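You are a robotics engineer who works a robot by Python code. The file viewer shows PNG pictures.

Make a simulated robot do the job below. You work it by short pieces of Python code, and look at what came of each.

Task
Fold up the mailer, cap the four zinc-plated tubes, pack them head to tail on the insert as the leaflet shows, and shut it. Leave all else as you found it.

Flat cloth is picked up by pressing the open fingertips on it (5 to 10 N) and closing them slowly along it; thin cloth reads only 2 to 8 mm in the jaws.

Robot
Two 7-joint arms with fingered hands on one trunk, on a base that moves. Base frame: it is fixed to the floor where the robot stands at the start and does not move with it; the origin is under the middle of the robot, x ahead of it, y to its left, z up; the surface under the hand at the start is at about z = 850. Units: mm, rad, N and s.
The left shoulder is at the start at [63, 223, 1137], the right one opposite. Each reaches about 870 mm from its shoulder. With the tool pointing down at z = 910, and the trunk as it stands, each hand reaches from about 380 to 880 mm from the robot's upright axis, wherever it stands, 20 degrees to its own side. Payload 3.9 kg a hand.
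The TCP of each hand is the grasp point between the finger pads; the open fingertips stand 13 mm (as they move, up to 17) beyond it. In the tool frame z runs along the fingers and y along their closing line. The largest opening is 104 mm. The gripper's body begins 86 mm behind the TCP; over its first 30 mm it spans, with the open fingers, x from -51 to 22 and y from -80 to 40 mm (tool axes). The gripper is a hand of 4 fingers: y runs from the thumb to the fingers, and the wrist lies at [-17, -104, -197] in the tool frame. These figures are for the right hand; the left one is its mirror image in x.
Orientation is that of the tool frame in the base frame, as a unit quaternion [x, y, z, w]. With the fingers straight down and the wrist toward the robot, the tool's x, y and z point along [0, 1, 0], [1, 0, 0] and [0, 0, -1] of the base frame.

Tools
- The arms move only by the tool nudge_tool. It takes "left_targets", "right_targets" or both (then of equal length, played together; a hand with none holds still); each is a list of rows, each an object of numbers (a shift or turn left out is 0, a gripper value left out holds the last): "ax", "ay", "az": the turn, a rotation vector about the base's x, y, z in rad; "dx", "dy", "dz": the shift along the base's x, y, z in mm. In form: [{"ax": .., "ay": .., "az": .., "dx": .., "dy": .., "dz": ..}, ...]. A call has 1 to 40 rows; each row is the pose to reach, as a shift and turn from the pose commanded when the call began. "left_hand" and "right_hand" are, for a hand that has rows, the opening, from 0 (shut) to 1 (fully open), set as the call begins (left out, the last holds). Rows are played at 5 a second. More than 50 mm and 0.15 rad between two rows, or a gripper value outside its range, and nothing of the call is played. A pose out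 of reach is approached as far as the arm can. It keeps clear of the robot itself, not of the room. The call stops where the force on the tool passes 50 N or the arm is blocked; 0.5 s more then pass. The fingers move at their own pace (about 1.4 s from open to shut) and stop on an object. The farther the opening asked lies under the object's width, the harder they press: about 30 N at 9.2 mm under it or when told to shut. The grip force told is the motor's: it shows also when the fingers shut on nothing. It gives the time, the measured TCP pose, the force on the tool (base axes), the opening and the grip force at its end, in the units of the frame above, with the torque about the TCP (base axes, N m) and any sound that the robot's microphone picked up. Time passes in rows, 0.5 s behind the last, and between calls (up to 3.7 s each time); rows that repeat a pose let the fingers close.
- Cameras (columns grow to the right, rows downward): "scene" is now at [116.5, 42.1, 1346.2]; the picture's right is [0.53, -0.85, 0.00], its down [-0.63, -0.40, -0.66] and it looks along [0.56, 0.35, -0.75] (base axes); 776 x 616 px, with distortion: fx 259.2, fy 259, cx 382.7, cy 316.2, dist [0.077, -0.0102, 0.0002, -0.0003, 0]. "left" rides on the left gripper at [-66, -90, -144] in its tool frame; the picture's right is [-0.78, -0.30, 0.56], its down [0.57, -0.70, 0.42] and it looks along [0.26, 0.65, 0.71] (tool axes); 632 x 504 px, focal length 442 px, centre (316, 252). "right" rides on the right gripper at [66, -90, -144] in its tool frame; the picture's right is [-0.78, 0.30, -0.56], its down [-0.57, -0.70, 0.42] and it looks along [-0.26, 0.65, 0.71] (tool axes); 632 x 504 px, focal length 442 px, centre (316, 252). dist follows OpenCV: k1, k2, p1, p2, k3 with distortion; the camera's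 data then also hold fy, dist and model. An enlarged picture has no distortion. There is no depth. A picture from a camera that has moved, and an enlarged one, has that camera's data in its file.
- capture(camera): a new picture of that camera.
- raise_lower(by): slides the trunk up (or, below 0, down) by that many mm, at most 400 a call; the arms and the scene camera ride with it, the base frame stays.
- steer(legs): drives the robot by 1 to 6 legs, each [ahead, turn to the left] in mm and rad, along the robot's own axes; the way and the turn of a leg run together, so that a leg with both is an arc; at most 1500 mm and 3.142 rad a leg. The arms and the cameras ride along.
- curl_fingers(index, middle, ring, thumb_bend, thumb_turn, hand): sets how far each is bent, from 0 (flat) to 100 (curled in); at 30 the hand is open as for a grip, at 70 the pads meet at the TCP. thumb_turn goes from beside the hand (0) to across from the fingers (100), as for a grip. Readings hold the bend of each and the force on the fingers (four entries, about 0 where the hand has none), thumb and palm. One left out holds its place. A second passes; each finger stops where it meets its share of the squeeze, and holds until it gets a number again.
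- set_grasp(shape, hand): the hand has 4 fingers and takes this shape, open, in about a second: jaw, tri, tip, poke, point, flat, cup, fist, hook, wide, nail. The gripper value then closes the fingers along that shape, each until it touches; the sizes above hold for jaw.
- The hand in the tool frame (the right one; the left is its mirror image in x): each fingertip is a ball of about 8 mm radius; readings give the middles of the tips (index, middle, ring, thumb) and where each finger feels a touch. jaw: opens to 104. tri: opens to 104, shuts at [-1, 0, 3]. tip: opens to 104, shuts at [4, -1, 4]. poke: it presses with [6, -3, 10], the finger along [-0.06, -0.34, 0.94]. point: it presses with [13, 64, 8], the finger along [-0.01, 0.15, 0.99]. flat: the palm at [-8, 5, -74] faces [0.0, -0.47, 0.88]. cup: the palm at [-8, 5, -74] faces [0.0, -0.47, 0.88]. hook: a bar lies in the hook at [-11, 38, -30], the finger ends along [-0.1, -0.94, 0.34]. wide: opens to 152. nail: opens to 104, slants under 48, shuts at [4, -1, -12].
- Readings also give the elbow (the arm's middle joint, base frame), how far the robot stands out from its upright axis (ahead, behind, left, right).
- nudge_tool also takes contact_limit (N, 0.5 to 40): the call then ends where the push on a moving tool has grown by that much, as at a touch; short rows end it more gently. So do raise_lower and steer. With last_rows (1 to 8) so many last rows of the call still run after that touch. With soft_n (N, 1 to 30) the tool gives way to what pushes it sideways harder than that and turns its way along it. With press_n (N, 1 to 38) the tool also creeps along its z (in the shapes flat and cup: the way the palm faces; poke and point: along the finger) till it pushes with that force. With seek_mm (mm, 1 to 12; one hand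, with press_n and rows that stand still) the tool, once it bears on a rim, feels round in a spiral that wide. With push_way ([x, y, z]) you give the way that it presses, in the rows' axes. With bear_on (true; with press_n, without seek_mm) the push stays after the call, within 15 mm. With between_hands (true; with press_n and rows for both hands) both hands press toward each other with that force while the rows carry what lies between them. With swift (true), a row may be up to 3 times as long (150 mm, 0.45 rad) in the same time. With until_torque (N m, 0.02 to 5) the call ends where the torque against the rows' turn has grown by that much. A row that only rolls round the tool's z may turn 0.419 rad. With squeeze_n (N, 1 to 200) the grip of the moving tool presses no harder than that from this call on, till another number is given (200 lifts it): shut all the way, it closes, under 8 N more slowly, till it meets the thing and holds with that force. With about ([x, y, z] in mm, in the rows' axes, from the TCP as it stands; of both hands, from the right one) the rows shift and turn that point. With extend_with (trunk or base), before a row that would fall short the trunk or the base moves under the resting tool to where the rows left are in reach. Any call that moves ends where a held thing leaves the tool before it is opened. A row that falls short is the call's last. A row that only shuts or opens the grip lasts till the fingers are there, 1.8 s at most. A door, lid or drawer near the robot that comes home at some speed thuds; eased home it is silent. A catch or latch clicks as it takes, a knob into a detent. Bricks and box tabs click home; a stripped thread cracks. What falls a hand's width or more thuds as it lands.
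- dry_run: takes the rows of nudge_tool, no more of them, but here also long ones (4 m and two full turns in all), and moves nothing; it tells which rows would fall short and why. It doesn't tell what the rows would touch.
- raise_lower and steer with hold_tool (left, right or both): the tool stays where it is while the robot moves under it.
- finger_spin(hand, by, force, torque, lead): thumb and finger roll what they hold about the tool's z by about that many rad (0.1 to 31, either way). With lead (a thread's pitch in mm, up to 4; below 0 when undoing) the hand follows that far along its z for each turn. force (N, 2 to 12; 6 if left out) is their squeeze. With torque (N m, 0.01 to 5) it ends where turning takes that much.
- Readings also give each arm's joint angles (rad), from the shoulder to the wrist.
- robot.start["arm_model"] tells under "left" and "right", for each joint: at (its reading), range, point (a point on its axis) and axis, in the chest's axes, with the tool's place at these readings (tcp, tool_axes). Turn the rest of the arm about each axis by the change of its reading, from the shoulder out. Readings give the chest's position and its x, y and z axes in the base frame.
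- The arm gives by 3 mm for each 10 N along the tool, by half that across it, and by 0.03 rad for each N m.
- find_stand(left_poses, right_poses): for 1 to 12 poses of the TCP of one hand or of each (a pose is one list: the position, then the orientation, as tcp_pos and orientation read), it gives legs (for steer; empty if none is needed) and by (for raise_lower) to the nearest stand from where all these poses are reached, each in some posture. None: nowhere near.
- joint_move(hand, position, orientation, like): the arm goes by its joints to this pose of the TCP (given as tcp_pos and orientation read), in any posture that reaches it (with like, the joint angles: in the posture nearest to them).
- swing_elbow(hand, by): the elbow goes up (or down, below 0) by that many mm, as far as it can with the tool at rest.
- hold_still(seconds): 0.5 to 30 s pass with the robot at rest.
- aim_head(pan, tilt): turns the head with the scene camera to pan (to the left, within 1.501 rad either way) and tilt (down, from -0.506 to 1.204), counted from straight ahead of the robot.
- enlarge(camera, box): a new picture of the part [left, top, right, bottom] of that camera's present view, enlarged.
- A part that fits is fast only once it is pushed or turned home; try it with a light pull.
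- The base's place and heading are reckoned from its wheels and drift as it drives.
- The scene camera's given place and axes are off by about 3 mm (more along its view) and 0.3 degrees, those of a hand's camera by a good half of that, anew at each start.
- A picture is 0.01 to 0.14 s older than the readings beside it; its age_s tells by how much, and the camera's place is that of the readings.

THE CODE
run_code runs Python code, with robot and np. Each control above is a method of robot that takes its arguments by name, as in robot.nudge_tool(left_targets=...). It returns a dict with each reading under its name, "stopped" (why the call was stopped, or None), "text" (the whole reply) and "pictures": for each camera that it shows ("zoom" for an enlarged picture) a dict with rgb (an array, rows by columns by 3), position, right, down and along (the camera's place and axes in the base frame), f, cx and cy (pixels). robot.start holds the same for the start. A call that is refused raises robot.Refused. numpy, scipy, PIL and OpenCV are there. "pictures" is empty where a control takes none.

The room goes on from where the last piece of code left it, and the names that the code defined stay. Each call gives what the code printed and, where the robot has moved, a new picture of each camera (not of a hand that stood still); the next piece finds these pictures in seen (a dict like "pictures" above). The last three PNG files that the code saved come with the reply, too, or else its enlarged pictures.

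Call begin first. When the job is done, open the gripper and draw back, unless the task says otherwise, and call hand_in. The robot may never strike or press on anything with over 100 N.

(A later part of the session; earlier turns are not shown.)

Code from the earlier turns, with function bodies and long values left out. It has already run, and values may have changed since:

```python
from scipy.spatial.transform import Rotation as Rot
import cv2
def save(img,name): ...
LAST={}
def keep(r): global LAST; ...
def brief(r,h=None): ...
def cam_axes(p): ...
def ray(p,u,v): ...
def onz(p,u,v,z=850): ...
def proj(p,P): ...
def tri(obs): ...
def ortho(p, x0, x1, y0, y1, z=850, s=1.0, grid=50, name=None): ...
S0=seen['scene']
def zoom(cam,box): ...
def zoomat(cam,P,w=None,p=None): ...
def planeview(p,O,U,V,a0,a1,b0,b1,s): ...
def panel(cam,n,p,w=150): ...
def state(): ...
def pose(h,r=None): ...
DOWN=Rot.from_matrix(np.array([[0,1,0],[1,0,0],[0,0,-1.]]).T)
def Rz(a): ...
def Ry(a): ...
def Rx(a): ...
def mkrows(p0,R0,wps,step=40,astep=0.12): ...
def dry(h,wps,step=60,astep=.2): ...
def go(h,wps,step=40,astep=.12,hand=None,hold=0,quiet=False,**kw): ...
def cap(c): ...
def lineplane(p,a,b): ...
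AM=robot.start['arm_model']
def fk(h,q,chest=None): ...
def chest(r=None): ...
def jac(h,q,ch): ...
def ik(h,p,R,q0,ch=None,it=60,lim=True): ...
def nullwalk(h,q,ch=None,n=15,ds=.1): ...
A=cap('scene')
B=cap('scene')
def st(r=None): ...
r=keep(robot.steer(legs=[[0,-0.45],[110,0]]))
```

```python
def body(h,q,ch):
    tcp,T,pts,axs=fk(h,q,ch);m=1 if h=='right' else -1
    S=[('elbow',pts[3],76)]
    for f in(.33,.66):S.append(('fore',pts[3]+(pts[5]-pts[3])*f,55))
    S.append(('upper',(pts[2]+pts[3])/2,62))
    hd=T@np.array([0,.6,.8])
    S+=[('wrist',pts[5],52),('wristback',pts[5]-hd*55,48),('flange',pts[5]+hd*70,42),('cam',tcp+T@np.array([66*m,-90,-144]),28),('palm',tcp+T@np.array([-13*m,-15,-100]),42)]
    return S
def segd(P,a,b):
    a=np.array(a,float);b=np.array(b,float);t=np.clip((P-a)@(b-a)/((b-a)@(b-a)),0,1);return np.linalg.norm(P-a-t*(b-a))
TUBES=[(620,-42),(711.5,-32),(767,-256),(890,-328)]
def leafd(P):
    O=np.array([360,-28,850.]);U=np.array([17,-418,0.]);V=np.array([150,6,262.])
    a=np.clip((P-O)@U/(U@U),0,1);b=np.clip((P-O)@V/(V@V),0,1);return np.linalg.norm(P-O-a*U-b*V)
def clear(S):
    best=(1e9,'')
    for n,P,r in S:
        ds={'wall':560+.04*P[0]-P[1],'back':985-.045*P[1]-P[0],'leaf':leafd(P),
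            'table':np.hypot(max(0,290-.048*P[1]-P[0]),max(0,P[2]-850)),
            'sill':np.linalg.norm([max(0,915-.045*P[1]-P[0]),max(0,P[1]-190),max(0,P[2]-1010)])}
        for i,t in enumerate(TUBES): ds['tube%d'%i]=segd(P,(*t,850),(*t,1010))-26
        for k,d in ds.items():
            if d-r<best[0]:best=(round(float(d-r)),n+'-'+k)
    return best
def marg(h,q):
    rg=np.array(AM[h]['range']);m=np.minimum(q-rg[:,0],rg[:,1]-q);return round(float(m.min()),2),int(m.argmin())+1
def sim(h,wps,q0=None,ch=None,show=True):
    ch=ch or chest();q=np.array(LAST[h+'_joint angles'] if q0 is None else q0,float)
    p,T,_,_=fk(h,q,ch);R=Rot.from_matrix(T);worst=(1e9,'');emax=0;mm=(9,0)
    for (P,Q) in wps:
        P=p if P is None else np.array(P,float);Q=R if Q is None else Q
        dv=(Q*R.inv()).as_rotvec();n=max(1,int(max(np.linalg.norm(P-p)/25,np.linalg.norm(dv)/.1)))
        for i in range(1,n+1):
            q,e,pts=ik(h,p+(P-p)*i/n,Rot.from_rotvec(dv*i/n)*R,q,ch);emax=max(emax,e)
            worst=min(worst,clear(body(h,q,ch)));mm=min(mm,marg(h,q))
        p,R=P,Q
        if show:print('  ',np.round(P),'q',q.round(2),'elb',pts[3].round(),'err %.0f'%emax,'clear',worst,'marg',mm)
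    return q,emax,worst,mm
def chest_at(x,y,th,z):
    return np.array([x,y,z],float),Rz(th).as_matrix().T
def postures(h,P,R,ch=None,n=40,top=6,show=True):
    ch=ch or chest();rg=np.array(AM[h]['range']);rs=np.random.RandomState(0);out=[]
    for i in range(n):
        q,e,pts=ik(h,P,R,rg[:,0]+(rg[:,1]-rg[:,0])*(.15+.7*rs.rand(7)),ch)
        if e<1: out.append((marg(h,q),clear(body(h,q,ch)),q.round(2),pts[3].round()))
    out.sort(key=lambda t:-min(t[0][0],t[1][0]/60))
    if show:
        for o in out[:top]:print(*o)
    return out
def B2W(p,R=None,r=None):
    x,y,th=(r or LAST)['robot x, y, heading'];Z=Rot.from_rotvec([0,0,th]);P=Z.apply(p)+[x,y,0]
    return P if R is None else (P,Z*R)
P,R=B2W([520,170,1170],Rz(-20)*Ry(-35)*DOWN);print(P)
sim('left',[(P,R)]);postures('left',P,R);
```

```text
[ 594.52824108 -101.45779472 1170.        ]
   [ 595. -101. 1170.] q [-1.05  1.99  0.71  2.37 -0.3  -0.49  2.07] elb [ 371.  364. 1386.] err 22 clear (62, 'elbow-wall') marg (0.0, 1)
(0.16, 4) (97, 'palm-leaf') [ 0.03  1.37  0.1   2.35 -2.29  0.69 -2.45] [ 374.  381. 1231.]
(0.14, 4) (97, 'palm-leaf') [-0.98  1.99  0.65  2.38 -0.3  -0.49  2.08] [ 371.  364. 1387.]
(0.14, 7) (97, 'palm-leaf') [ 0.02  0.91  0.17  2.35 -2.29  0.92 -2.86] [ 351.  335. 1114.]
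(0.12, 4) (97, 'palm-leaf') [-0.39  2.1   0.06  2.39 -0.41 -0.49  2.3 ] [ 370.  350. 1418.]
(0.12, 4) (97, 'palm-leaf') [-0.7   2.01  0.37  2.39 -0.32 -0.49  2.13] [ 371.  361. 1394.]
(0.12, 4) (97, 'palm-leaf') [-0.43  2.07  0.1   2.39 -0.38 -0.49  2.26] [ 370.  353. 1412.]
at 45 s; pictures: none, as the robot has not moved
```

```python
for pc,Rc in [([600,250,1200],Ry(-25)*DOWN),([650,250,1200],Ry(-35)*DOWN),([600,230,1180],Ry(-20)*DOWN)]:
    P,R=B2W(pc,Rc);print(pc)
    q,*_=sim('left',[(P,R)])
    c0=chest_at(0,0,0,1285)
    for o in nullwalk('left',q,c0,n=30,ds=.1)[::4]:print('    ',*o)
```

```text
[600, 250, 1200]
   [ 702.  -65. 1200.] q [ 0.4   1.22 -0.31  2.3   0.52 -1.18  1.  ] elb [ 427.  329. 1203.] err 0 clear (111, 'elbow-wall') marg (0.0, 4)
     -30 [ 2.12  1.73 -2.31  2.32  0.41 -0.73  1.66] [ 151.  479. 1414.]
     -26 [ 1.86  1.75 -2.02  2.34  0.44 -0.76  1.6 ] [ 151.  485. 1399.]
     -22 [ 1.59  1.76 -1.73  2.34  0.48 -0.79  1.56] [ 152.  489. 1386.]
     -18 [ 1.33  1.75 -1.44  2.34  0.51 -0.82  1.51] [ 152.  493. 1373.]
     -14 [ 1.07  1.73 -1.14  2.34  0.53 -0.85  1.46] [ 153.  496. 1358.]
     -10 [ 0.81  1.68 -0.86  2.33  0.56 -0.9   1.39] [ 155.  500. 1336.]
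     -6 [ 0.58  1.56 -0.59  2.32  0.57 -0.98  1.28] [ 159.  502. 1298.]
     -2 [ 0.43  1.35 -0.38  2.3   0.55 -1.11  1.1 ] [ 168.  494. 1238.]
     3 [ 0.37  1.02 -0.22  2.29  0.46 -1.29  0.84] [ 185.  457. 1153.]
     7 [ 0.37  0.74 -0.14  2.27  0.35 -1.42  0.63] [ 201.  405. 1097.]
     11 [ 0.4   0.46 -0.06  2.25  0.22 -1.51  0.41] [ 215.  339. 1059.]
     15 [ 0.44  0.19  0.03  2.22  0.07 -1.57  0.18] [ 228.  266. 1042.]
     19 [ 0.51 -0.06  0.13  2.2  -0.09 -1.59 -0.05] [ 239.  193. 1046.]
     23 [ 0.62 -0.3   0.27  2.17 -0.25 -1.57 -0.27] [ 246.  126. 1069.]
[650, 250, 1200]
   [ 746.  -87. 1200.] q [ 0.41  1.05 -0.36  2.15  0.24 -1.03  0.98] elb [ 430.  300. 1161.] err 0 clear (111, 'elbow-wall') marg (0.0, 4)
     -30 [ 2.02  1.6  -2.32  2.14  0.01 -0.68  2.04] [ 187.  467. 1418.]
     -26 [ 1.77  1.63 -2.03  2.16  0.06 -0.71  1.92] [ 185.  476. 1395.]
     -22 [ 1.51  1.64 -1.75  2.17  0.1  -0.73  1.83] [ 184.  483. 1375.]
     -18 [ 1.26  1.63 -1.46  2.18  0.15 -0.76  1.73] [ 183.  488. 1354.]
     -14 [ 1.01  1.6  -1.17  2.17  0.19 -0.79  1.63] [ 182.  492. 1330.]
     -10 [ 0.77  1.52 -0.89  2.17  0.22 -0.83  1.5 ] [ 182.  495. 1298.]
     -6 [ 0.57  1.38 -0.64  2.16  0.25 -0.9   1.32] [ 184.  491. 1252.]
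     -2 [ 0.45  1.17 -0.44  2.15  0.25 -0.98  1.1 ] [ 188.  474. 1192.]
     3 [ 0.38  0.85 -0.26  2.14  0.21 -1.1   0.79] [ 197.  426. 1117.]
     7 [ 0.37  0.58 -0.15  2.13  0.15 -1.18  0.54] [ 206.  367. 1070.]
     11 [ 0.39  0.3  -0.04  2.11  0.06 -1.24  0.29] [ 216.  297. 1042.]
     15 [ 0.45  0.03  0.08  2.1  -0.04 -1.27  0.05] [ 226.  223. 1037.]
     19 [ 0.53 -0.22  0.22  2.09 -0.14 -1.28 -0.19] [ 235.  151. 1052.]
     23 [ 0.64 -0.4   0.37  2.08 -0.22 -1.27 -0.37] [ 241.  100. 1078.]
[600, 230, 1180]
   [ 693.  -83. 1180.] q [ 0.5   1.21 -0.43  2.28  0.57 -1.25  1.03] elb [ 441.  315. 1209.] err 0 clear (110, 'elbow-wall') marg (0.0, 4)
     -30 [ 2.27  1.59 -2.47  2.29  0.5  -0.72  1.72] [ 175.  460. 1441.]
     -26 [ 2.02  1.65 -2.19  2.31  0.54 -0.78  1.63] [ 175.  472. 1417.]
     -22 [ 1.76  1.67 -1.9   2.32  0.57 -0.82  1.56] [ 176.  479. 1397.]
     -18 [ 1.5   1.67 -1.61  2.33  0.6  -0.87  1.5 ] [ 176.  485. 1378.]
     -14 [ 1.24  1.65 -1.31  2.32  0.62 -0.91  1.44] [ 177.  489. 1358.]
     -10 [ 0.98  1.6  -1.03  2.32  0.63 -0.97  1.36] [ 179.  493. 1333.]
     -6 [ 0.75  1.51 -0.75  2.3   0.63 -1.05  1.26] [ 183.  494. 1296.]
     -2 [ 0.56  1.33 -0.52  2.29  0.6  -1.18  1.12] [ 189.  487. 1241.]
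     3 [ 0.45  1.01 -0.32  2.26  0.5  -1.35  0.88] [ 202.  453. 1159.]
     7 [ 0.42  0.74 -0.22  2.24  0.37 -1.48  0.68] [ 213.  403. 1103.]
     11 [ 0.42  0.47 -0.13  2.21  0.22 -1.57  0.46] [ 223.  339. 1063.]
     15 [ 0.45  0.2  -0.04  2.18  0.06 -1.62  0.24] [ 231.  267. 1044.]
     19 [ 0.5  -0.05  0.07  2.15 -0.11 -1.64  0.02] [ 237.  195. 1045.]
     23 [ 0.59 -0.29  0.2   2.13 -0.28 -1.61 -0.2 ] [ 241.  128. 1065.]
at 45 s; pictures: none, as the robot has not moved
```

```python
P,R=B2W([610,260,1220],Ry(-28)*DOWN);print(P,LAST['right_tcp_pos'])
r=go('left',[(P,R)]);st()
r=keep(robot.swing_elbow(hand='left',by=-90));st();print(r['stopped'])
```

```text
[ 714.96457354  -60.28632615 1220.        ] [581.5, -218.7, 1230.1]
t=47.2 stop=None
 left pos=[712.0, -58.8, 1219.4] q=[0.824, 0.513, 0.126, 0.203] F=[-0.4, -0.3, 0.3] T=[-0.01, -0.02, 0.01] open=103.8 g=0.1 ff=[0.1, 0.1, 0.0, 0.0, 0.0, 0.1]
  left joints allow a turn about the tool's z of: [3.491, -1.047]
  stops so far: 2
base [52.8, -25.1, -0.456] chest [55.9, -26.6, 1285.3] out [669.0, 241.0, 561.0, 325.0] elb [428.4, 328.9, 1203.9] [281.4, -418.2, 1349.3] 
 qL [0.401, 1.213, -0.262, 2.274, 0.524, -1.159, 0.967] 
 qR [1.627, 0.539, -0.97, 1.197, -1.824, 1.742, -2.201]
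base [52.8, -25.1, -0.456] chest [54.6, -27.4, 1285.7] out [670.0, 241.0, 507.0, 326.0] elb [423.3, 271.5, 1118.2] [282.3, -417.0, 1352.0] 
 qL [0.384, 0.845, -0.136, 2.255, 0.401, -1.335, 0.684] 
 qR [1.625, 0.539, -0.97, 1.197, -1.824, 1.742, -2.201]
None
at 48 s; pictures: scene, left
```

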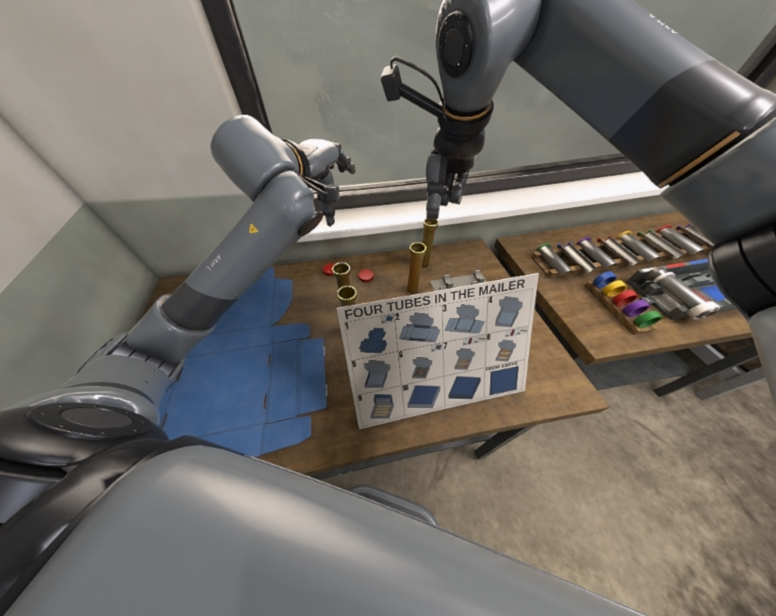

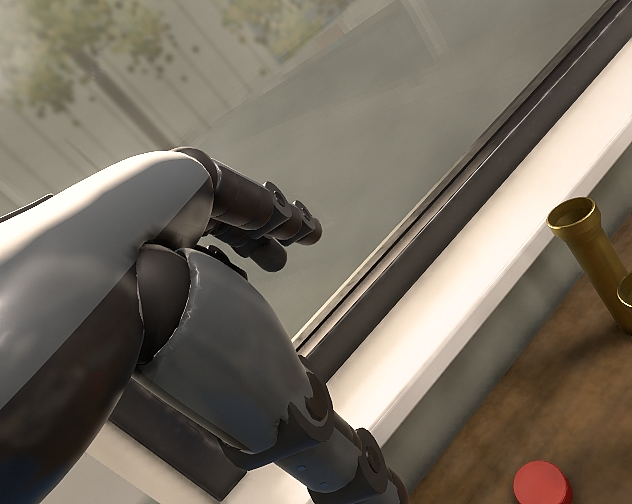

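```python
P,R=B2W([600,-150,1230],Rz(10)*Ry(-25)*DOWN)
sim('right',[(P,R)])
P2,R2=B2W([610,140,1220],Rz(-10)*Ry(-28)*DOWN)
q,*_=sim('left',[(P2,R2)])
for th in (0,.2,.4,.6):
    print(th,clear(body('left',q,chest_at(53,-25,np.degrees(th),1285))),fk('left',q,chest_at(53,-25,np.degrees(th),1285))[0].round())
```

```text
[ 525. -424. 1230.] q [ 1.14  1.43 -0.78  2.04 -2.14  0.98 -2.24] elb [  48. -552. 1333.] err 0 clear (168, 'palm-leaf') marg (0.32, 6)
   [ 662. -168. 1220.] q [ 0.57  0.74 -0.39  2.24  0.34 -1.36  0.74] elb [ 450.  215. 1123.] err 0 clear (115, 'fore-leaf') marg (0.25, 4)
0 (129, 'elbow-wall') [ 660.  117. 1220.]
0.2 (84, 'elbow-wall') [ 620.  235. 1220.]
0.4 (57, 'elbow-wall') [ 557.  342. 1220.]
0.6 (47, 'elbow-wall') [ 474.  435. 1220.]
at 48 s; pictures: none, as the robot has not moved
```

```python
go('right',[(P,R)],quiet=True);go('left',[(P2,R2)],quiet=True);st()
r=keep(robot.steer(legs=[[-15,0.0],[0,1.06],[-90,0],[0,-0.15]]));brief(r);st()
keep(robot.aim_head(pan=0.0,tilt=0.9));
```

```text
base [52.8, -25.1, -0.456] chest [55.3, -26.5, 1285.9] out [676.0, 241.0, 468.0, 541.0] elb [449.1, 212.9, 1122.3] [48.3, -551.3, 1336.4] 
 qL [0.576, 0.735, -0.386, 2.241, 0.34, -1.368, 0.735] 
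 qR [1.155, 1.442, -0.803, 2.042, -2.128, 0.974, -2.241]
t=56.8 stop=None
 left pos=[447.2, 326.7, 1221.0] q=[0.579, 0.779, 0.194, 0.143] F=[0.7, -0.2, 0.2] T=[0.0, 0.01, -0.01] open=103.8 g=0.1 ff=[0.0, 0.2, 0.0, 0.1, 0.1, 0.1]
 right pos=[568.8, 63.5, 1229.7] q=[0.436, 0.874, 0.193, 0.096] F=[0.1, 0.3, 0.7] T=[-0.01, 0.01, -0.02] open=35.7 g=0.1 ff=[0.0, 0.1, 0.0, 0.2, 0.0, 0.0]
  stops so far: 2
base [-31.8, -72.0, 0.466] chest [-31.6, -72.3, 1285.2] out [677.0, 242.0, 467.0, 541.0] elb [17.4, 389.0, 1121.6] [382.3, -392.3, 1340.2] 
 qL [0.576, 0.735, -0.386, 2.239, 0.339, -1.368, 0.733] 
 qR [1.155, 1.443, -0.803, 2.042, -2.128, 0.974, -2.241]
at 58 s; pictures: scene, right, left
```

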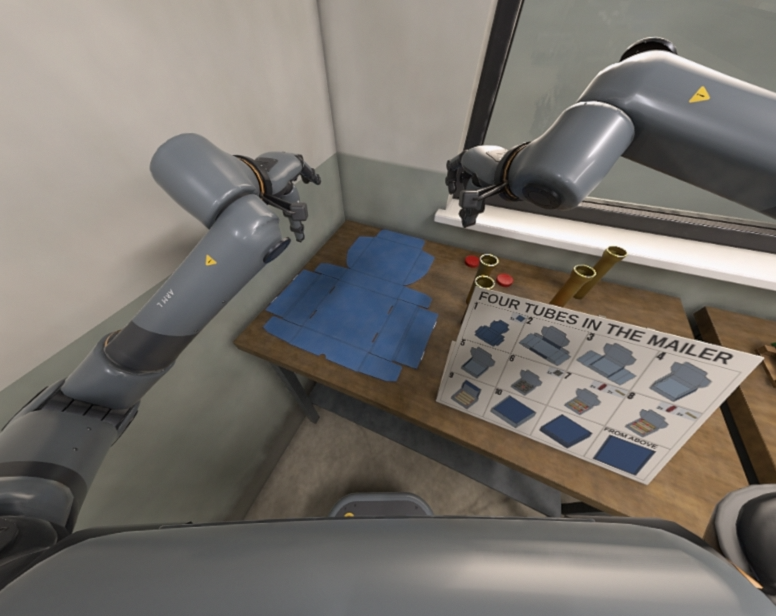

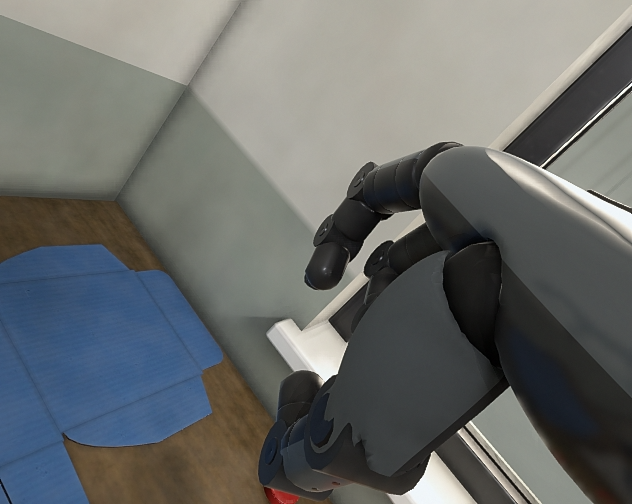

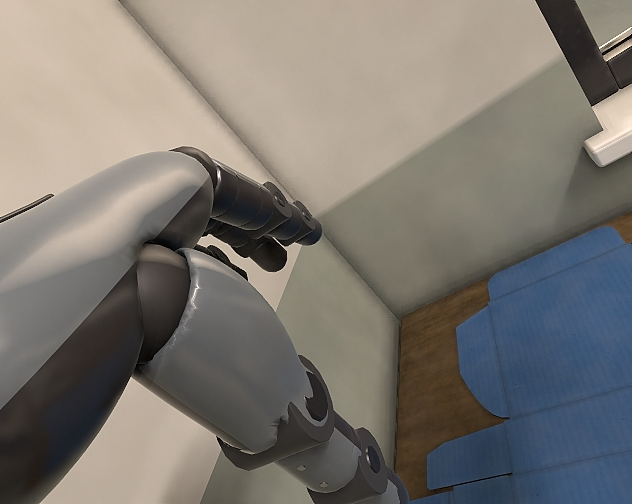

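```python
S2=cap('scene')
zz=zoom('scene',[240,215,470,398])
ortho(zz,230,1000,-100,620,s=1.4,z=852,name='a.png')
def tipw(h,i=0,r=None):
    p,R=pose(h,r);return p+R.apply((r or LAST)[h+'_fingertips'][i])
za=zoomat('scene',tipw('right'),w=60,p=S2)
zb=zoomat('right',tipw('right'),w=100)
save(np.hstack([za['rgb'][:504],zb['rgb']]),'b.png')
```

```text
at 58 s; pictures: a.png, b.png
```

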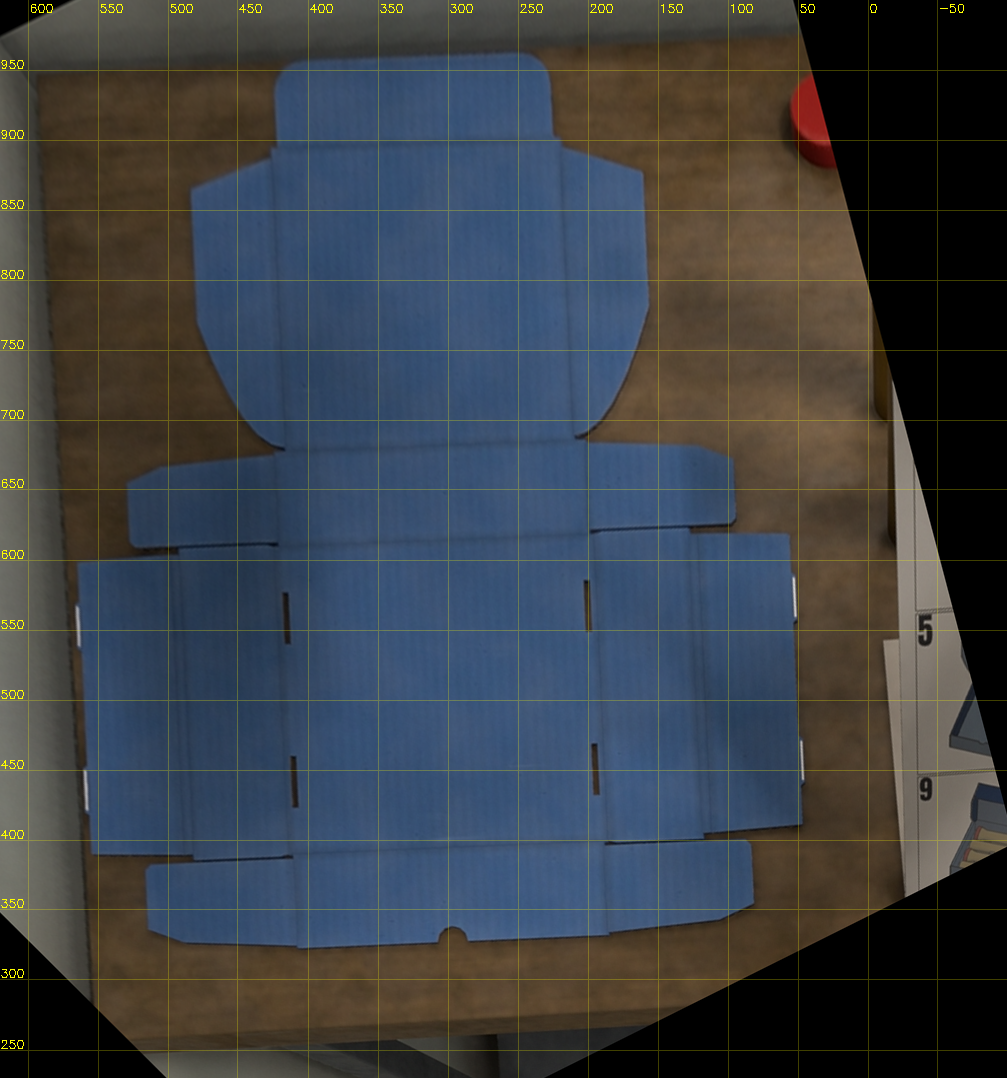

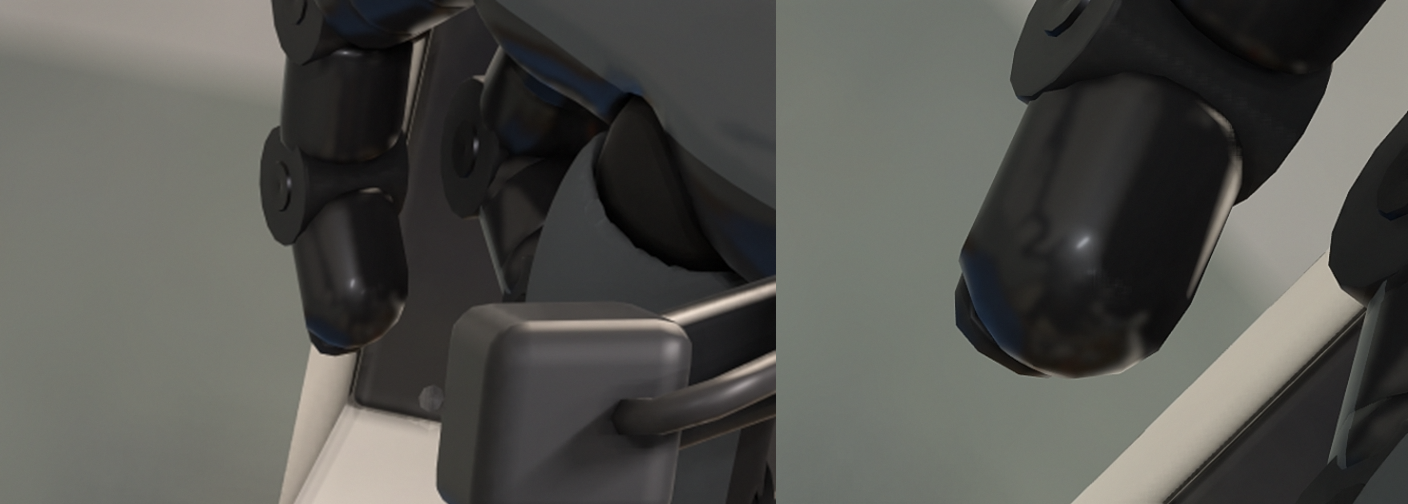

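```python
print(S2['position'])
P=np.array([430,60,1250.]);d=S2['position']-P;d/=np.linalg.norm(d)
zt=np.array([0,0,-1.]);zt=zt-d*(zt@d);zt/=np.linalg.norm(zt);yt=np.cross(zt,d)
R=Rot.from_matrix(np.array([d,yt,zt]).T)
R=Rot.from_rotvec(d*np.radians(-20))*R
print(R.apply([0,.6,.8]),R.as_matrix().round(2))
sim('right',[(P,R)]);dry('right',[(P,R)])
```

```text
[  80.3  -16.2 1491.8]
[-0.47723984  0.75309106 -0.45287524] [[-0.81 -0.01 -0.59]
 [-0.18  0.96  0.22]
 [ 0.56  0.28 -0.78]]
   [ 430.   60. 1250.] q [ 0.62  0.29  0.19  1.6  -1.6   1.94 -3.  ] elb [ 365. -278. 1109.] err 161 clear (52, 'fore-leaf') marg (0.0, 7)
right hand would fall short: row 4, 5, 6, 7 (row 4: joint 7 at its end (1 is at the shoulder); short by 23.0 mm and 0.209 rad; another posture of the arm reaches the last pose; with extend_with the robot looks for a place from which the rows are in reach)
right fingertips at the last pose, as now bent (base frame): [[429.0, 80.0, 1271.0], [466.0, 49.0, 1279.0], [486.0, 46.0, 1274.0], [437.0, 31.0, 1253.0]]
at 58 s; pictures: scene
```

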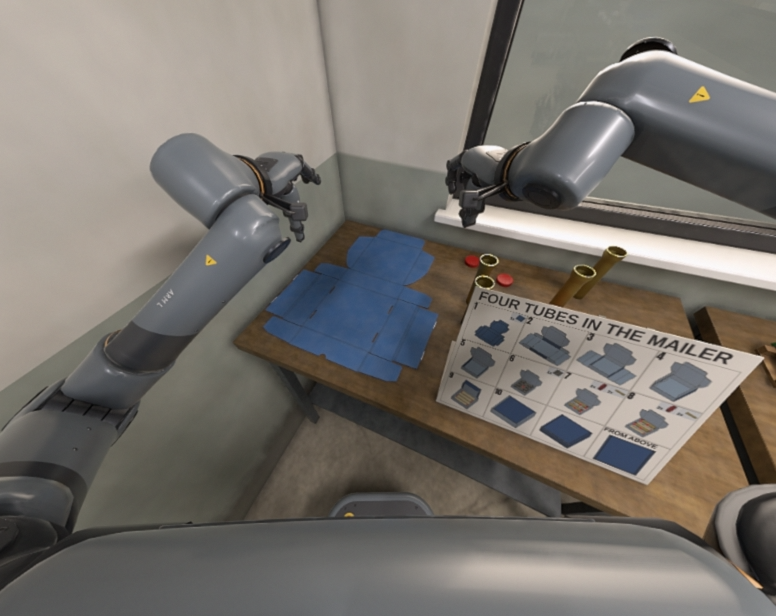

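```python
P=np.array([400,60,1250.])
o=postures('right',P,R,n=60,top=12)
```

```text
(0.63, 4) (172, 'palm-leaf') [ 1.46  1.5  -1.48  1.88 -0.25  0.99  2.33] [ 377. -392. 1367.]
(0.62, 4) (172, 'palm-leaf') [ 1.56  1.51 -1.6   1.89 -0.2   0.98  2.29] [ 374. -390. 1379.]
(0.6, 4) (172, 'palm-leaf') [ 1.77  1.51 -1.85  1.91 -0.09  0.96  2.2 ] [ 369. -386. 1402.]
(0.54, 7) (172, 'palm-leaf') [ 1.19  1.44 -1.15  1.84 -0.4   1.03  2.46] [ 384. -392. 1331.]
(0.48, 5) (130, 'elbow-leaf') [ 0.84  1.25 -0.4   2.03  2.38 -1.15 -0.1 ] [ 388. -387. 1266.]
(0.48, 4) (122, 'elbow-leaf') [ 0.81  1.22 -0.36  2.03  2.35 -1.18 -0.08] [ 389. -384. 1256.]
(0.48, 3) (172, 'palm-leaf') [ 1.97  1.49 -2.09  1.93  0.01  0.95  2.11] [ 363. -380. 1424.]
(0.47, 4) (92, 'elbow-leaf') [ 0.72  1.07 -0.22  2.05  2.2  -1.29  0.02] [ 389. -365. 1212.]
(0.47, 4) (89, 'elbow-leaf') [ 0.71  1.05 -0.21  2.05  2.18 -1.3   0.03] [ 389. -363. 1208.]
(0.46, 5) (135, 'elbow-leaf') [ 0.86  1.27 -0.43  2.03  2.4  -1.14 -0.12] [ 388. -388. 1272.]
(0.46, 4) (78, 'elbow-leaf') [ 0.68  0.95 -0.14  2.05  2.1  -1.37  0.07] [ 387. -348. 1184.]
(0.45, 6) (60, 'elbow-leaf') [ 0.64  0.71 -0.01  2.06  1.93 -1.56  0.16] [ 379. -303. 1137.]
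at 58 s; pictures: none, as the robot has not moved
```

```python
def jmove(h,P,R,like=None,quiet=False):
    kw={} if like is None else dict(like=[float(x) for x in like])
    r=keep(robot.joint_move(hand=h,position=[float(x) for x in P],orientation=[float(x) for x in R.as_quat()],**kw))
    if not quiet: brief(r,h);st()
    return r
go('right',[((480,30,1290),None)],quiet=True)
jmove('right',P+[0,0,20],R,like=[0.81,1.22,-0.36,2.03,2.35,-1.18,-0.08])
keep(robot.aim_head(pan=-0.2,tilt=0.6))
def sideview(h,s=3,x=10):
    p,Rr=pose(h);c=cap('scene');z=zoomat('scene',p+Rr.apply([0,10,-50]),w=230,p=c)
    m=1 if h=='right' else -1
    im=planeview(z,p+Rr.apply([x*m,0,0]),Rr.apply([0,-1,0]),Rr.apply([0,0,-1]),-130,110,-30,160,s)
    ov=im.copy()
    for y in range(-100,131,20): cv2.line(ov,(int((130-y)*s),0),(int((130-y)*s),999),(255,255,0),1);cv2.putText(im,str(y),(int((130-y)*s),10),0,.35,(255,255,0),1)
    for zv in range(-160,31,20): cv2.line(ov,(0,int((zv+160)*s)),(999,int((zv+160)*s)),(255,255,0),1);cv2.putText(im,str(zv),(0,int((zv+160)*s)),0,.35,(255,255,0),1)
    im=np.clip(255*(im/255.)**.7,0,255).astype(np.uint8)
    return cv2.addWeighted(im,.8,ov,.2,0)
ims=[sideview('right')];print(LAST['right_fingertips'],LAST['right_bend'])
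for sh in('point','poke','jaw'):
    keep(robot.set_grasp(shape=sh,hand='right'));ims.append(sideview('right'));print(sh,LAST['right_fingertips'],LAST['right_bend'])
save(np.vstack([np.hstack(ims[:2]),np.hstack(ims[2:])]),'a.png')
```

```text
t=64.8 stop=None
 right pos=[401.4, 60.1, 1269.5] q=[-0.049, 0.942, 0.133, -0.305] F=[-0.9, -0.7, -0.4] T=[0.0, -0.02, -0.04] open=35.7 g=0.0 ff=[0.0, 0.1, 0.0, 0.0, 0.0, 0.1]
  stops so far: 2
base [-31.8, -72.0, 0.465] chest [-32.6, -71.6, 1290.3] out [676.0, 242.0, 468.0, 546.0] elb [11.1, 384.3, 1124.9] [382.6, -392.6, 1305.2] 
 qL [0.565, 0.733, -0.389, 2.239, 0.332, -1.36, 0.735] 
 qR [0.969, 1.349, -0.531, 2.011, 2.499, -1.112, -0.15]
[[9.3, 24.6, -10.5], [-10.8, -2.8, -44.9], [-29.9, -7.0, -54.1], [1.4, -27.1, -12.7]] [67.0, 93.0, 95.0, 47.0, 100.0]
point [[12.8, 64.6, -0.6], [-10.9, -7.0, -53.4], [-30.3, -9.9, -58.0], [21.2, 33.3, -28.0]] [28.0, 98.0, 98.0, 95.0, 83.0]
poke [[6.2, -6.1, 1.1], [-10.9, -3.7, -41.5], [-29.9, -6.3, -50.6], [17.4, 2.0, -33.0]] [73.0, 90.0, 93.0, 100.0, 85.0]
jaw [[12.0, 57.2, 3.3], [-10.5, 54.0, 5.1], [-34.3, 50.9, 1.8], [1.8, -55.5, 2.1]] [31.0, 33.0, 36.0, 37.0, 97.0]
at 70 s; pictures: scene, right, a.png
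```

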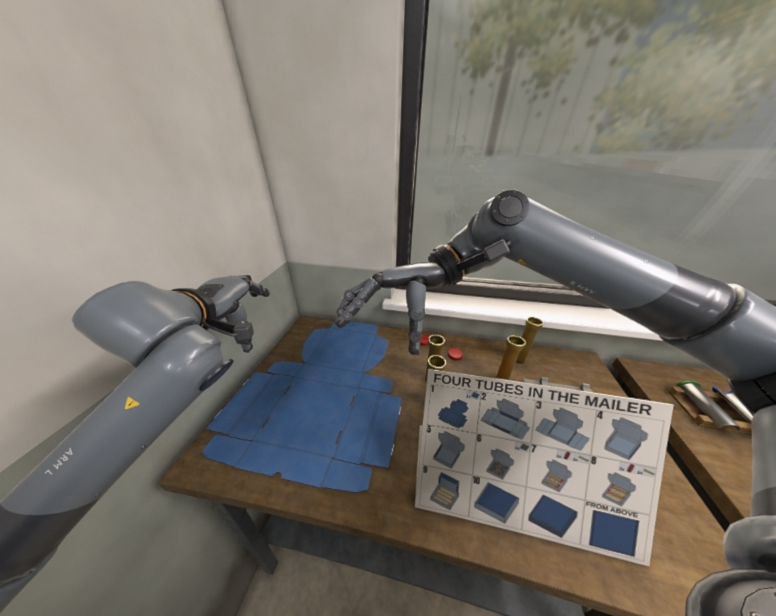

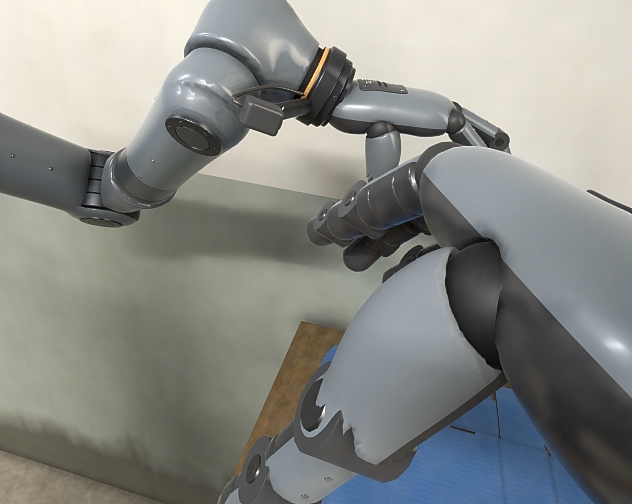

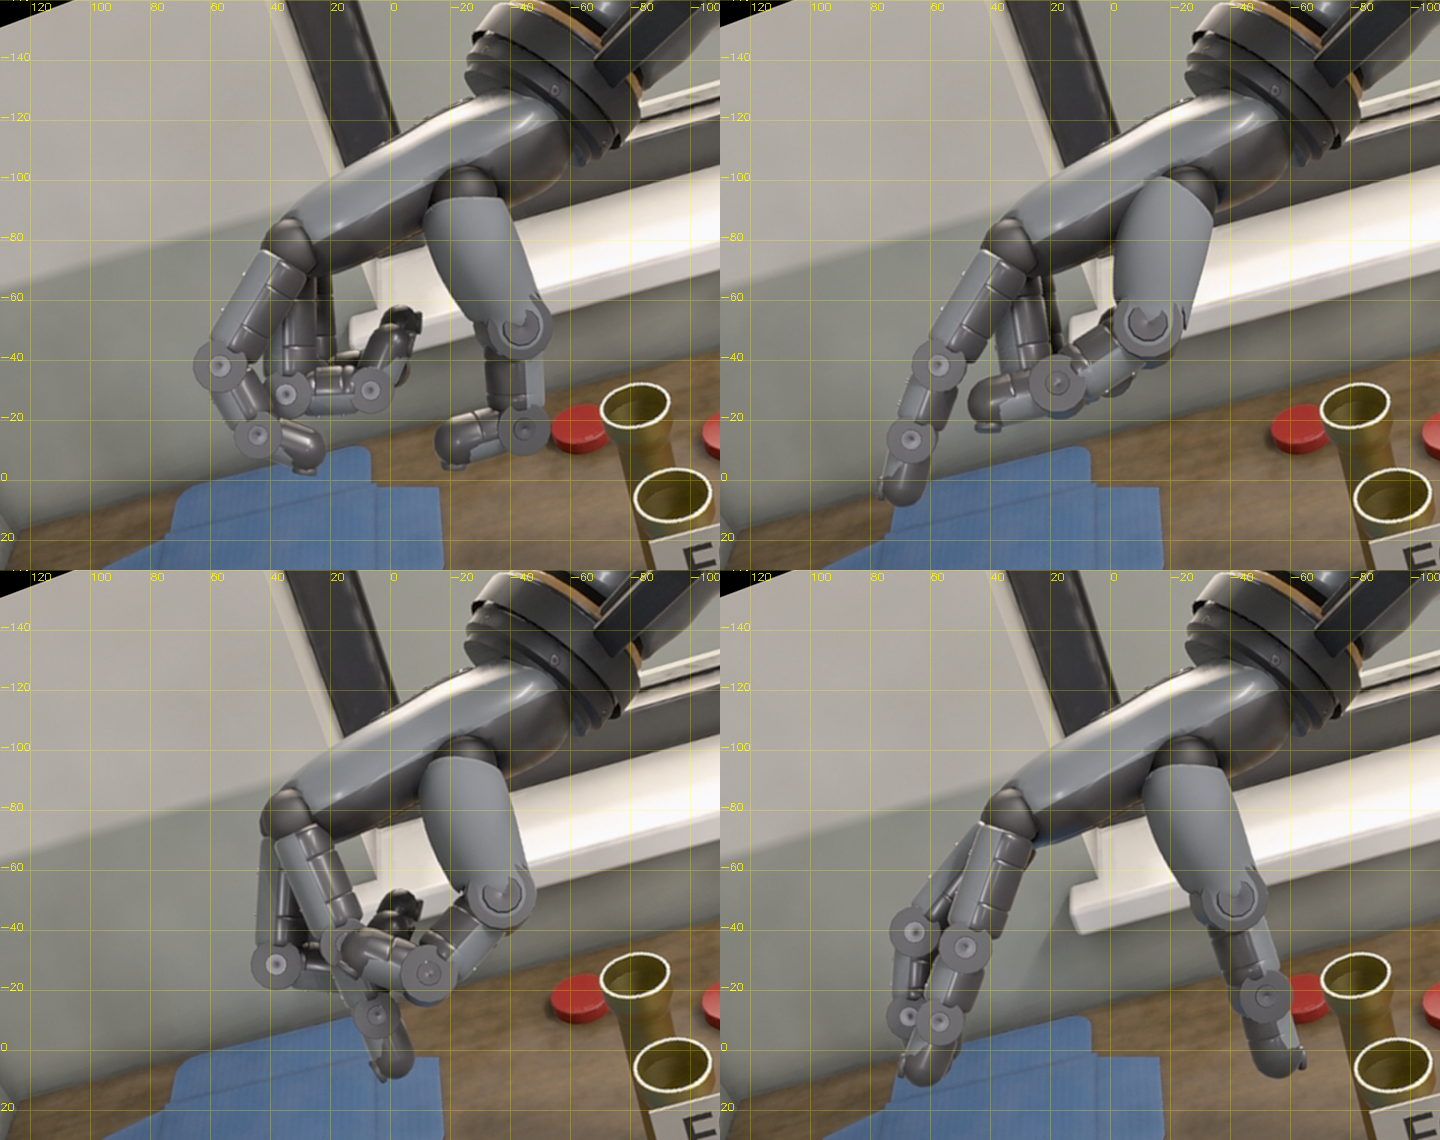

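```python
def OR(yaw,pitch=0,roll=0):
    # pitch>0: fingers tip forward (away); roll about the horizontal heading axis
    return Rz(yaw)*Rx(roll)*Ry(-pitch)*DOWN
keep(robot.set_grasp(shape='flat',hand='left'));keep(robot.hold_still(seconds=.6));print(LAST['left_fingertips'],LAST['left_bend'])
c=chest()
for dz in (0,-80):
    ch=(c[0]+[0,0,dz],c[1]);print('trunk',ch[0][2])
    sim('right',[((450,200,1100+dz),OR(60)),((500,280,900),OR(60)),((500,280,864),OR(60)),((400,260,864),OR(60))],ch=ch)
    print('left')
    sim('left',[((350,350,1100+dz),OR(20,15)),((150,280,900),OR(10,28)),((150,280,820),OR(10,28)),((230,280,900),OR(10,28))],ch=ch)
```

```text
[[-15.9, 92.7, -20.8], [11.0, 106.1, -19.3], [38.0, 97.4, -24.9], [-40.6, 55.4, -47.0]] [0.0, 0.0, 0.0, 33.0, 0.0]
trunk 1290.3
   [ 450.  200. 1100.] q [ 1.34  0.91 -1.3   2.05  0.98 -1.07  0.99] elb [ 435. -250. 1298.] err 0 clear (128, 'elbow-leaf') marg (0.33, 4)
   [500. 280. 900.] q [ 1.16  0.45 -1.51  1.35  0.75 -0.72  0.92] elb [ 405. -151. 1197.] err 0 clear (46, 'fore-leaf') marg (0.33, 4)
   [500. 280. 864.] q [ 1.11  0.39 -1.53  1.25  0.71 -0.66  0.92] elb [ 394. -142. 1179.] err 0 clear (40, 'fore-leaf') marg (0.33, 4)
   [400. 260. 864.] q [ 1.01  0.46 -1.54  1.58  0.43 -0.86  1.17] elb [ 391. -174. 1157.] err 0 clear (40, 'fore-leaf') marg (0.33, 4)
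left
   [ 350.  350. 1100.] q [ 0.15  0.82 -0.3   2.4   0.36 -1.35  0.71] elb [ -99.  373. 1095.] err 0 clear (96, 'elbow-wall') marg (0.11, 4)
   [150. 280. 900.] q [-1.01  0.58 -0.28  2.34 -0.15 -0.07  0.35] elb [-337.  155. 1156.] err 17 clear (96, 'elbow-wall') marg (0.0, 2)
   [150. 280. 820.] q [-0.89  0.47 -0.33  2.07 -0.15  0.06  0.29] elb [-311.  145. 1117.] err 17 clear (96, 'elbow-wall') marg (0.0, 2)
   [230. 280. 900.] q [-0.73  0.5  -0.38  2.27 -0.16 -0.29  0.36] elb [-284.  177. 1089.] err 17 clear (96, 'elbow-wall') marg (0.0, 2)
trunk 1210.3
   [ 450.  200. 1020.] q [ 1.34  0.91 -1.3   2.05  0.98 -1.07  0.99] elb [ 435. -250. 1218.] err 0 clear (59, 'elbow-leaf') marg (0.33, 4)
   [500. 280. 900.] q [ 1.26  0.55 -1.44  1.52  0.86 -0.85  0.89] elb [ 421. -163. 1157.] err 0 clear (24, 'fore-leaf') marg (0.33, 4)
   [500. 280. 864.] q [ 1.22  0.51 -1.47  1.45  0.81 -0.79  0.91] elb [ 415. -158. 1139.] err 0 clear (15, 'fore-leaf') marg (0.33, 4)
   [400. 260. 864.] q [ 1.14  0.56 -1.49  1.77  0.57 -0.98  1.16] elb [ 414. -180. 1122.] err 0 clear (15, 'fore-leaf') marg (0.33, 4)
left
   [ 350.  350. 1020.] q [ 0.15  0.82 -0.3   2.4   0.36 -1.35  0.71] elb [ -99.  373. 1015.] err 0 clear (96, 'elbow-wall') marg (0.11, 4)
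   [150. 280. 900.] q [-0.82 -0.4   0.21  2.51  1.03 -1.11 -1.17] elb [-157.  -23.  995.] err 70 clear (96, 'elbow-wall') marg (0.0, 2)
   [150. 280. 820.] q [-0.99 -0.4   0.03  2.51  0.95 -0.96 -1.24] elb [-175.  -47. 1025.] err 70 clear (96, 'elbow-wall') marg (0.0, 2)
   [230. 280. 900.] q [-0.75  0.64 -0.34  2.51 -0.14 -0.47  0.46] elb [-297.  210. 1030.] err 70 clear (96, 'elbow-wall') marg (0.0, 2)
at 72 s; pictures: scene, left
```

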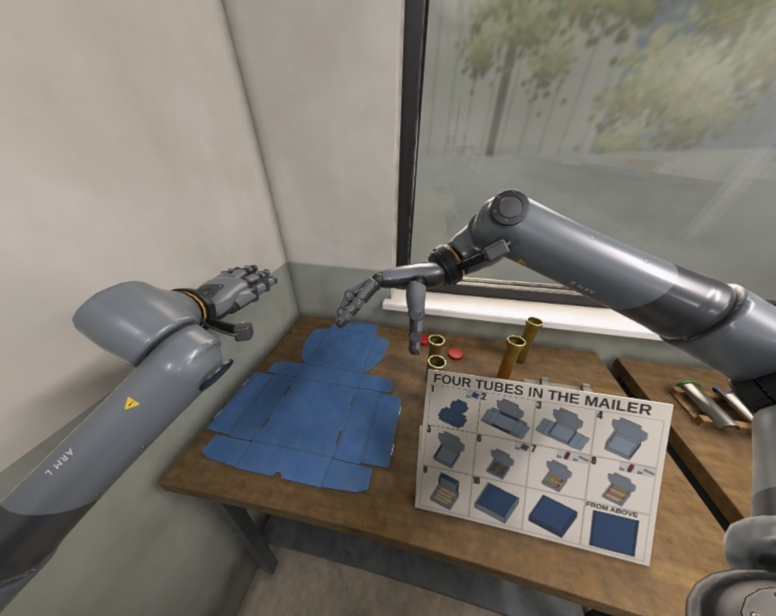

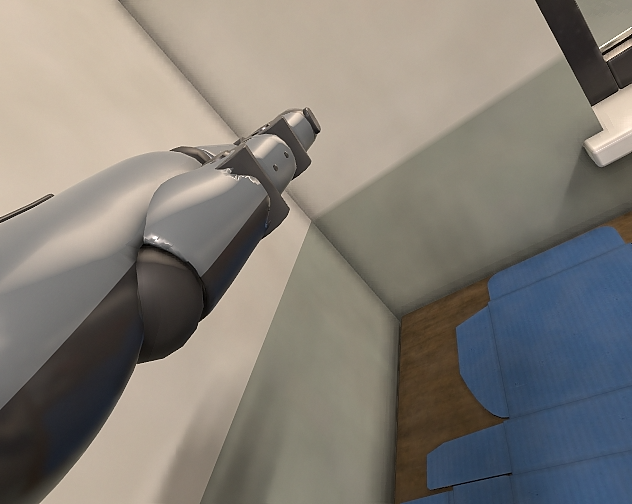

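```python
def safe_go(h,wps,minc=15,**kw):
    q,e,w,m=sim(h,wps,show=False)
    if e>5 or w[0]<minc:
        sim(h,wps);raise Exception('unsafe %s %s %s'%(e,w,m))
    r=go(h,wps,**kw)
    if not kw.get('quiet'):
        print('  q',r[h+'_joint angles'],'clear',clear(body(h,r[h+'_joint angles'],chest())))
    return r
keep(robot.aim_head(pan=0.1,tilt=0.95))
safe_go('left',[((380,350,1200),OR(20,15))])
safe_go('right',[((450,170,1120),OR(60)),((510,290,900),OR(60,-1.5))],hand=1.0)
print(LAST['right_fingertips'])
r=go('right',[((510,290,855),None)],step=3,contact_limit=3)
print([tipw('right',i).round(1) for i in range(4)]);print(r['text'])
```

```text
t=74.0 stop=None
 left pos=[379.0, 350.8, 1200.2] q=[0.569, 0.811, 0.107, 0.077] F=[0.9, 0.5, -0.6] T=[0.0, 0.02, 0.0] open=0.2 g=0.1 ff=[0.1, 0.1, 0.0, 0.1, 0.0, 0.0]
  left joints allow a turn about the tool's z of: [4.014, -0.698]
  stops so far: 2
  q [0.489, 0.805, -0.234, 2.339, 0.565, -1.593, 0.705] clear (85, 'elbow-wall')
t=77.5 stop=None
 right pos=[511.6, 290.1, 899.8] q=[0.255, 0.967, -0.014, -0.003] F=[-0.5, 0.2, 0.6] T=[-0.05, 0.0, 0.0] open=102.9 g=0.1 ff=[0.0, 0.0, 0.0, 0.0, 0.0, 0.0]
  right joints allow a turn about the tool's z of: [1.396, -0.349]
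  stops so far: 2
  q [1.192, 0.4, -1.487, 1.264, 0.857, -0.735, 0.817] clear (44, 'fore-leaf')
[[12.1, 57.2, 3.2], [-11.4, 60.7, 3.8], [-35.3, 58.9, 1.0], [0.5, -59.7, 1.4]]
t=80.6 stop=stopped in row 13 (right hand): the force on the tool changed by as much as was asked; the commanded pose now lies on the row's line, as far along as the tool got
 right pos=[509.3, 291.5, 866.2] q=[0.257, 0.966, -0.011, -0.002] F=[0.2, 0.8, 0.2] T=[0.02, -0.02, 0.0] open=102.9 g=0.0 ff=[0.0, 0.5, 0.0, 0.0, 0.1, 0.0]
  right_touch: [None, [-9.6, 63.4, 12.5], None, None]
  right joints allow a turn about the tool's z of: [1.222, -0.349]
  stops so far: 2
  stopped in row 13 (right hand): the force on the tool changed by as much as was asked; the commanded pose now lies on the row's line, as far along as the tool got
[array([527.2, 347.1, 861.7]), array([549.3, 338.4, 861.1]), array([569.2, 325. , 864. ]), array([479.2, 239.9, 866.1])]
time_s: 80.6
left_tcp_pos: [379.4, 349.8, 1199.9]
left_orientation: [0.569, 0.812, 0.107, 0.075]
left_ft_force: [1.0, 0.0, 0.1]
left_torque: [0.0, -0.01, -0.04]
left_opening: 0.2
left_grasp_force: 0.1
left_shape: flat
left_bend: [1.0, 0.0, 0.0, 71.0, 0.0]
left_finger forces: [0.0, 0.0, 0.1, 0.0, 0.0, 0.0]
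left_fingertips: [[-15.9, 92.7, -20.8], [11.0, 106.1, -19.3], [38.3, 97.4, -23.3], [-40.6, 55.4, -47.0]]
left_joint angles: [0.503, 0.806, -0.229, 2.337, 0.578, -1.607, 0.705]
left_elbow: [-11.0, 400.0, 1127.3]
right_tcp_pos: [509.3, 291.5, 866.2]
right_orientation: [0.257, 0.966, -0.011, -0.002]
right_ft_force: [0.2, 0.8, 0.2]
right_torque: [0.02, -0.02, 0.0]
right_opening: 102.9
right_grasp_force: 0.0
right_shape: jaw
right_bend: [31.0, 30.0, 30.0, 34.0, 98.0]
right_finger forces: [0.0, 0.5, 0.0, 0.0, 0.1, 0.0]
right_fingertips: [[12.1, 57.2, 3.2], [-11.4, 60.7, 3.8], [-35.3, 58.9, 1.0], [0.5, -59.7, 1.4]]
right_touch: [-, [-9.6, 63.4, 12.5], -, -]
right_joint angles: [1.143, 0.34, -1.503, 1.168, 0.815, -0.679, 0.812]
right_elbow: [390.8, -125.3, 1177.0]
right joints allow a turn about the tool's z of: [1.222, -0.349]
trunk travel left (down, up): [-737.0, 203.0]
robot x, y, heading: [-31.8, -72.0, 0.465]
stands out: [730.0, 242.0, 489.0, 311.0]
chest position: [-32.4, -72.1, 1283.1]
chest axes: [[0.894, 0.4481, 0.0], [-0.4481, 0.894, 0.0], [0.0, 0.0, 1.0]]
head pan, tilt: [0.101, 0.949]
stops so far: 2
stopped in row 13 (right hand): the force on the tool changed by as much as was asked; the commanded pose now lies on the row's line, as far along as the tool got
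at 81 s; pictures: scene, right, left
```

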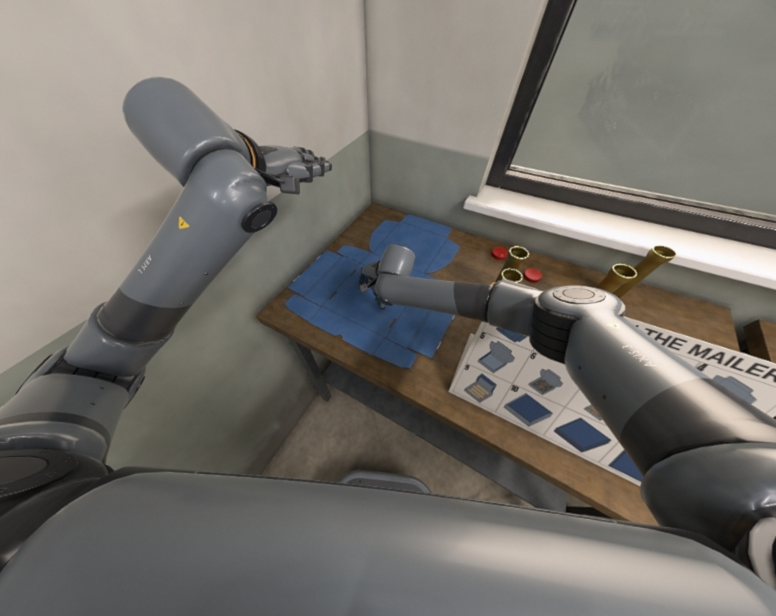

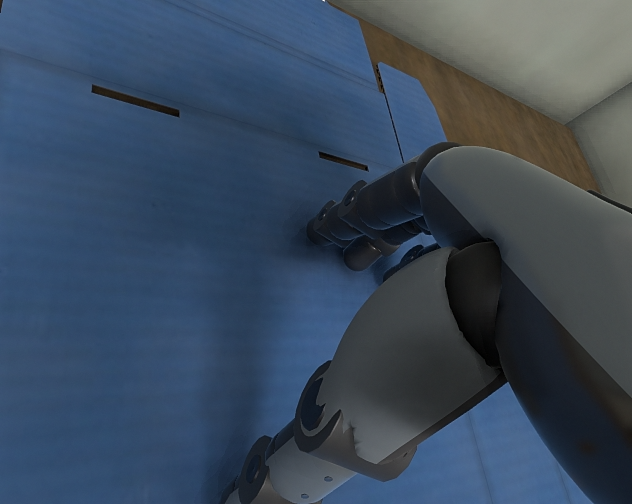

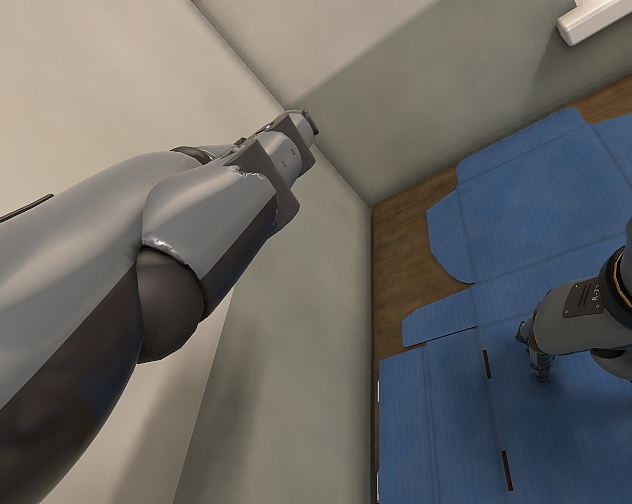

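```python
r=go('right',[((509.5,291,866),OR(60,1.3))],quiet=True)
r=go('right',[(None,None)],hold=6,press_n=6)
p,R=pose('right')
r=go('right',[(p+[-105,-15,0],None)],step=8,press_n=6)
r=go('right',[(pose('right')[0]+[0,0,40],None)],quiet=True)
```

```text
t=82.8 stop=None
 right pos=[510.4, 291.6, 862.5] q=[0.26, 0.965, 0.014, 0.002] F=[-0.9, -1.8, 6.8] T=[0.14, -0.21, -0.03] open=102.8 g=0.1 ff=[0.0, 5.4, 0.0, 0.1, 1.2, 0.0]
  left_mean force: [0.13, -0.03, 0.03]
  right_mean force: [-0.44, -0.36, 4.12]
  right_touch: [None, [-12.1, 63.0, 11.9], None, [-0.2, -60.8, 9.2]]
  right joints allow a turn about the tool's z of: [1.222, -0.349]
  stops so far: 2
t=86.1 stop=None
 right pos=[405.6, 276.4, 864.0] q=[0.26, 0.965, 0.012, 0.001] F=[2.2, -0.2, 4.4] T=[0.04, -0.06, 0.02] open=90.5 g=0.1 ff=[0.0, 2.7, 0.1, 0.0, 2.2, 0.1]
  right_touch: [None, [-12.7, 62.4, 11.7], None, [4.5, -61.5, 9.3]]
  right joints allow a turn about the tool's z of: [1.571, -0.698]
  stops so far: 2
at 87 s; pictures: scene, right
```

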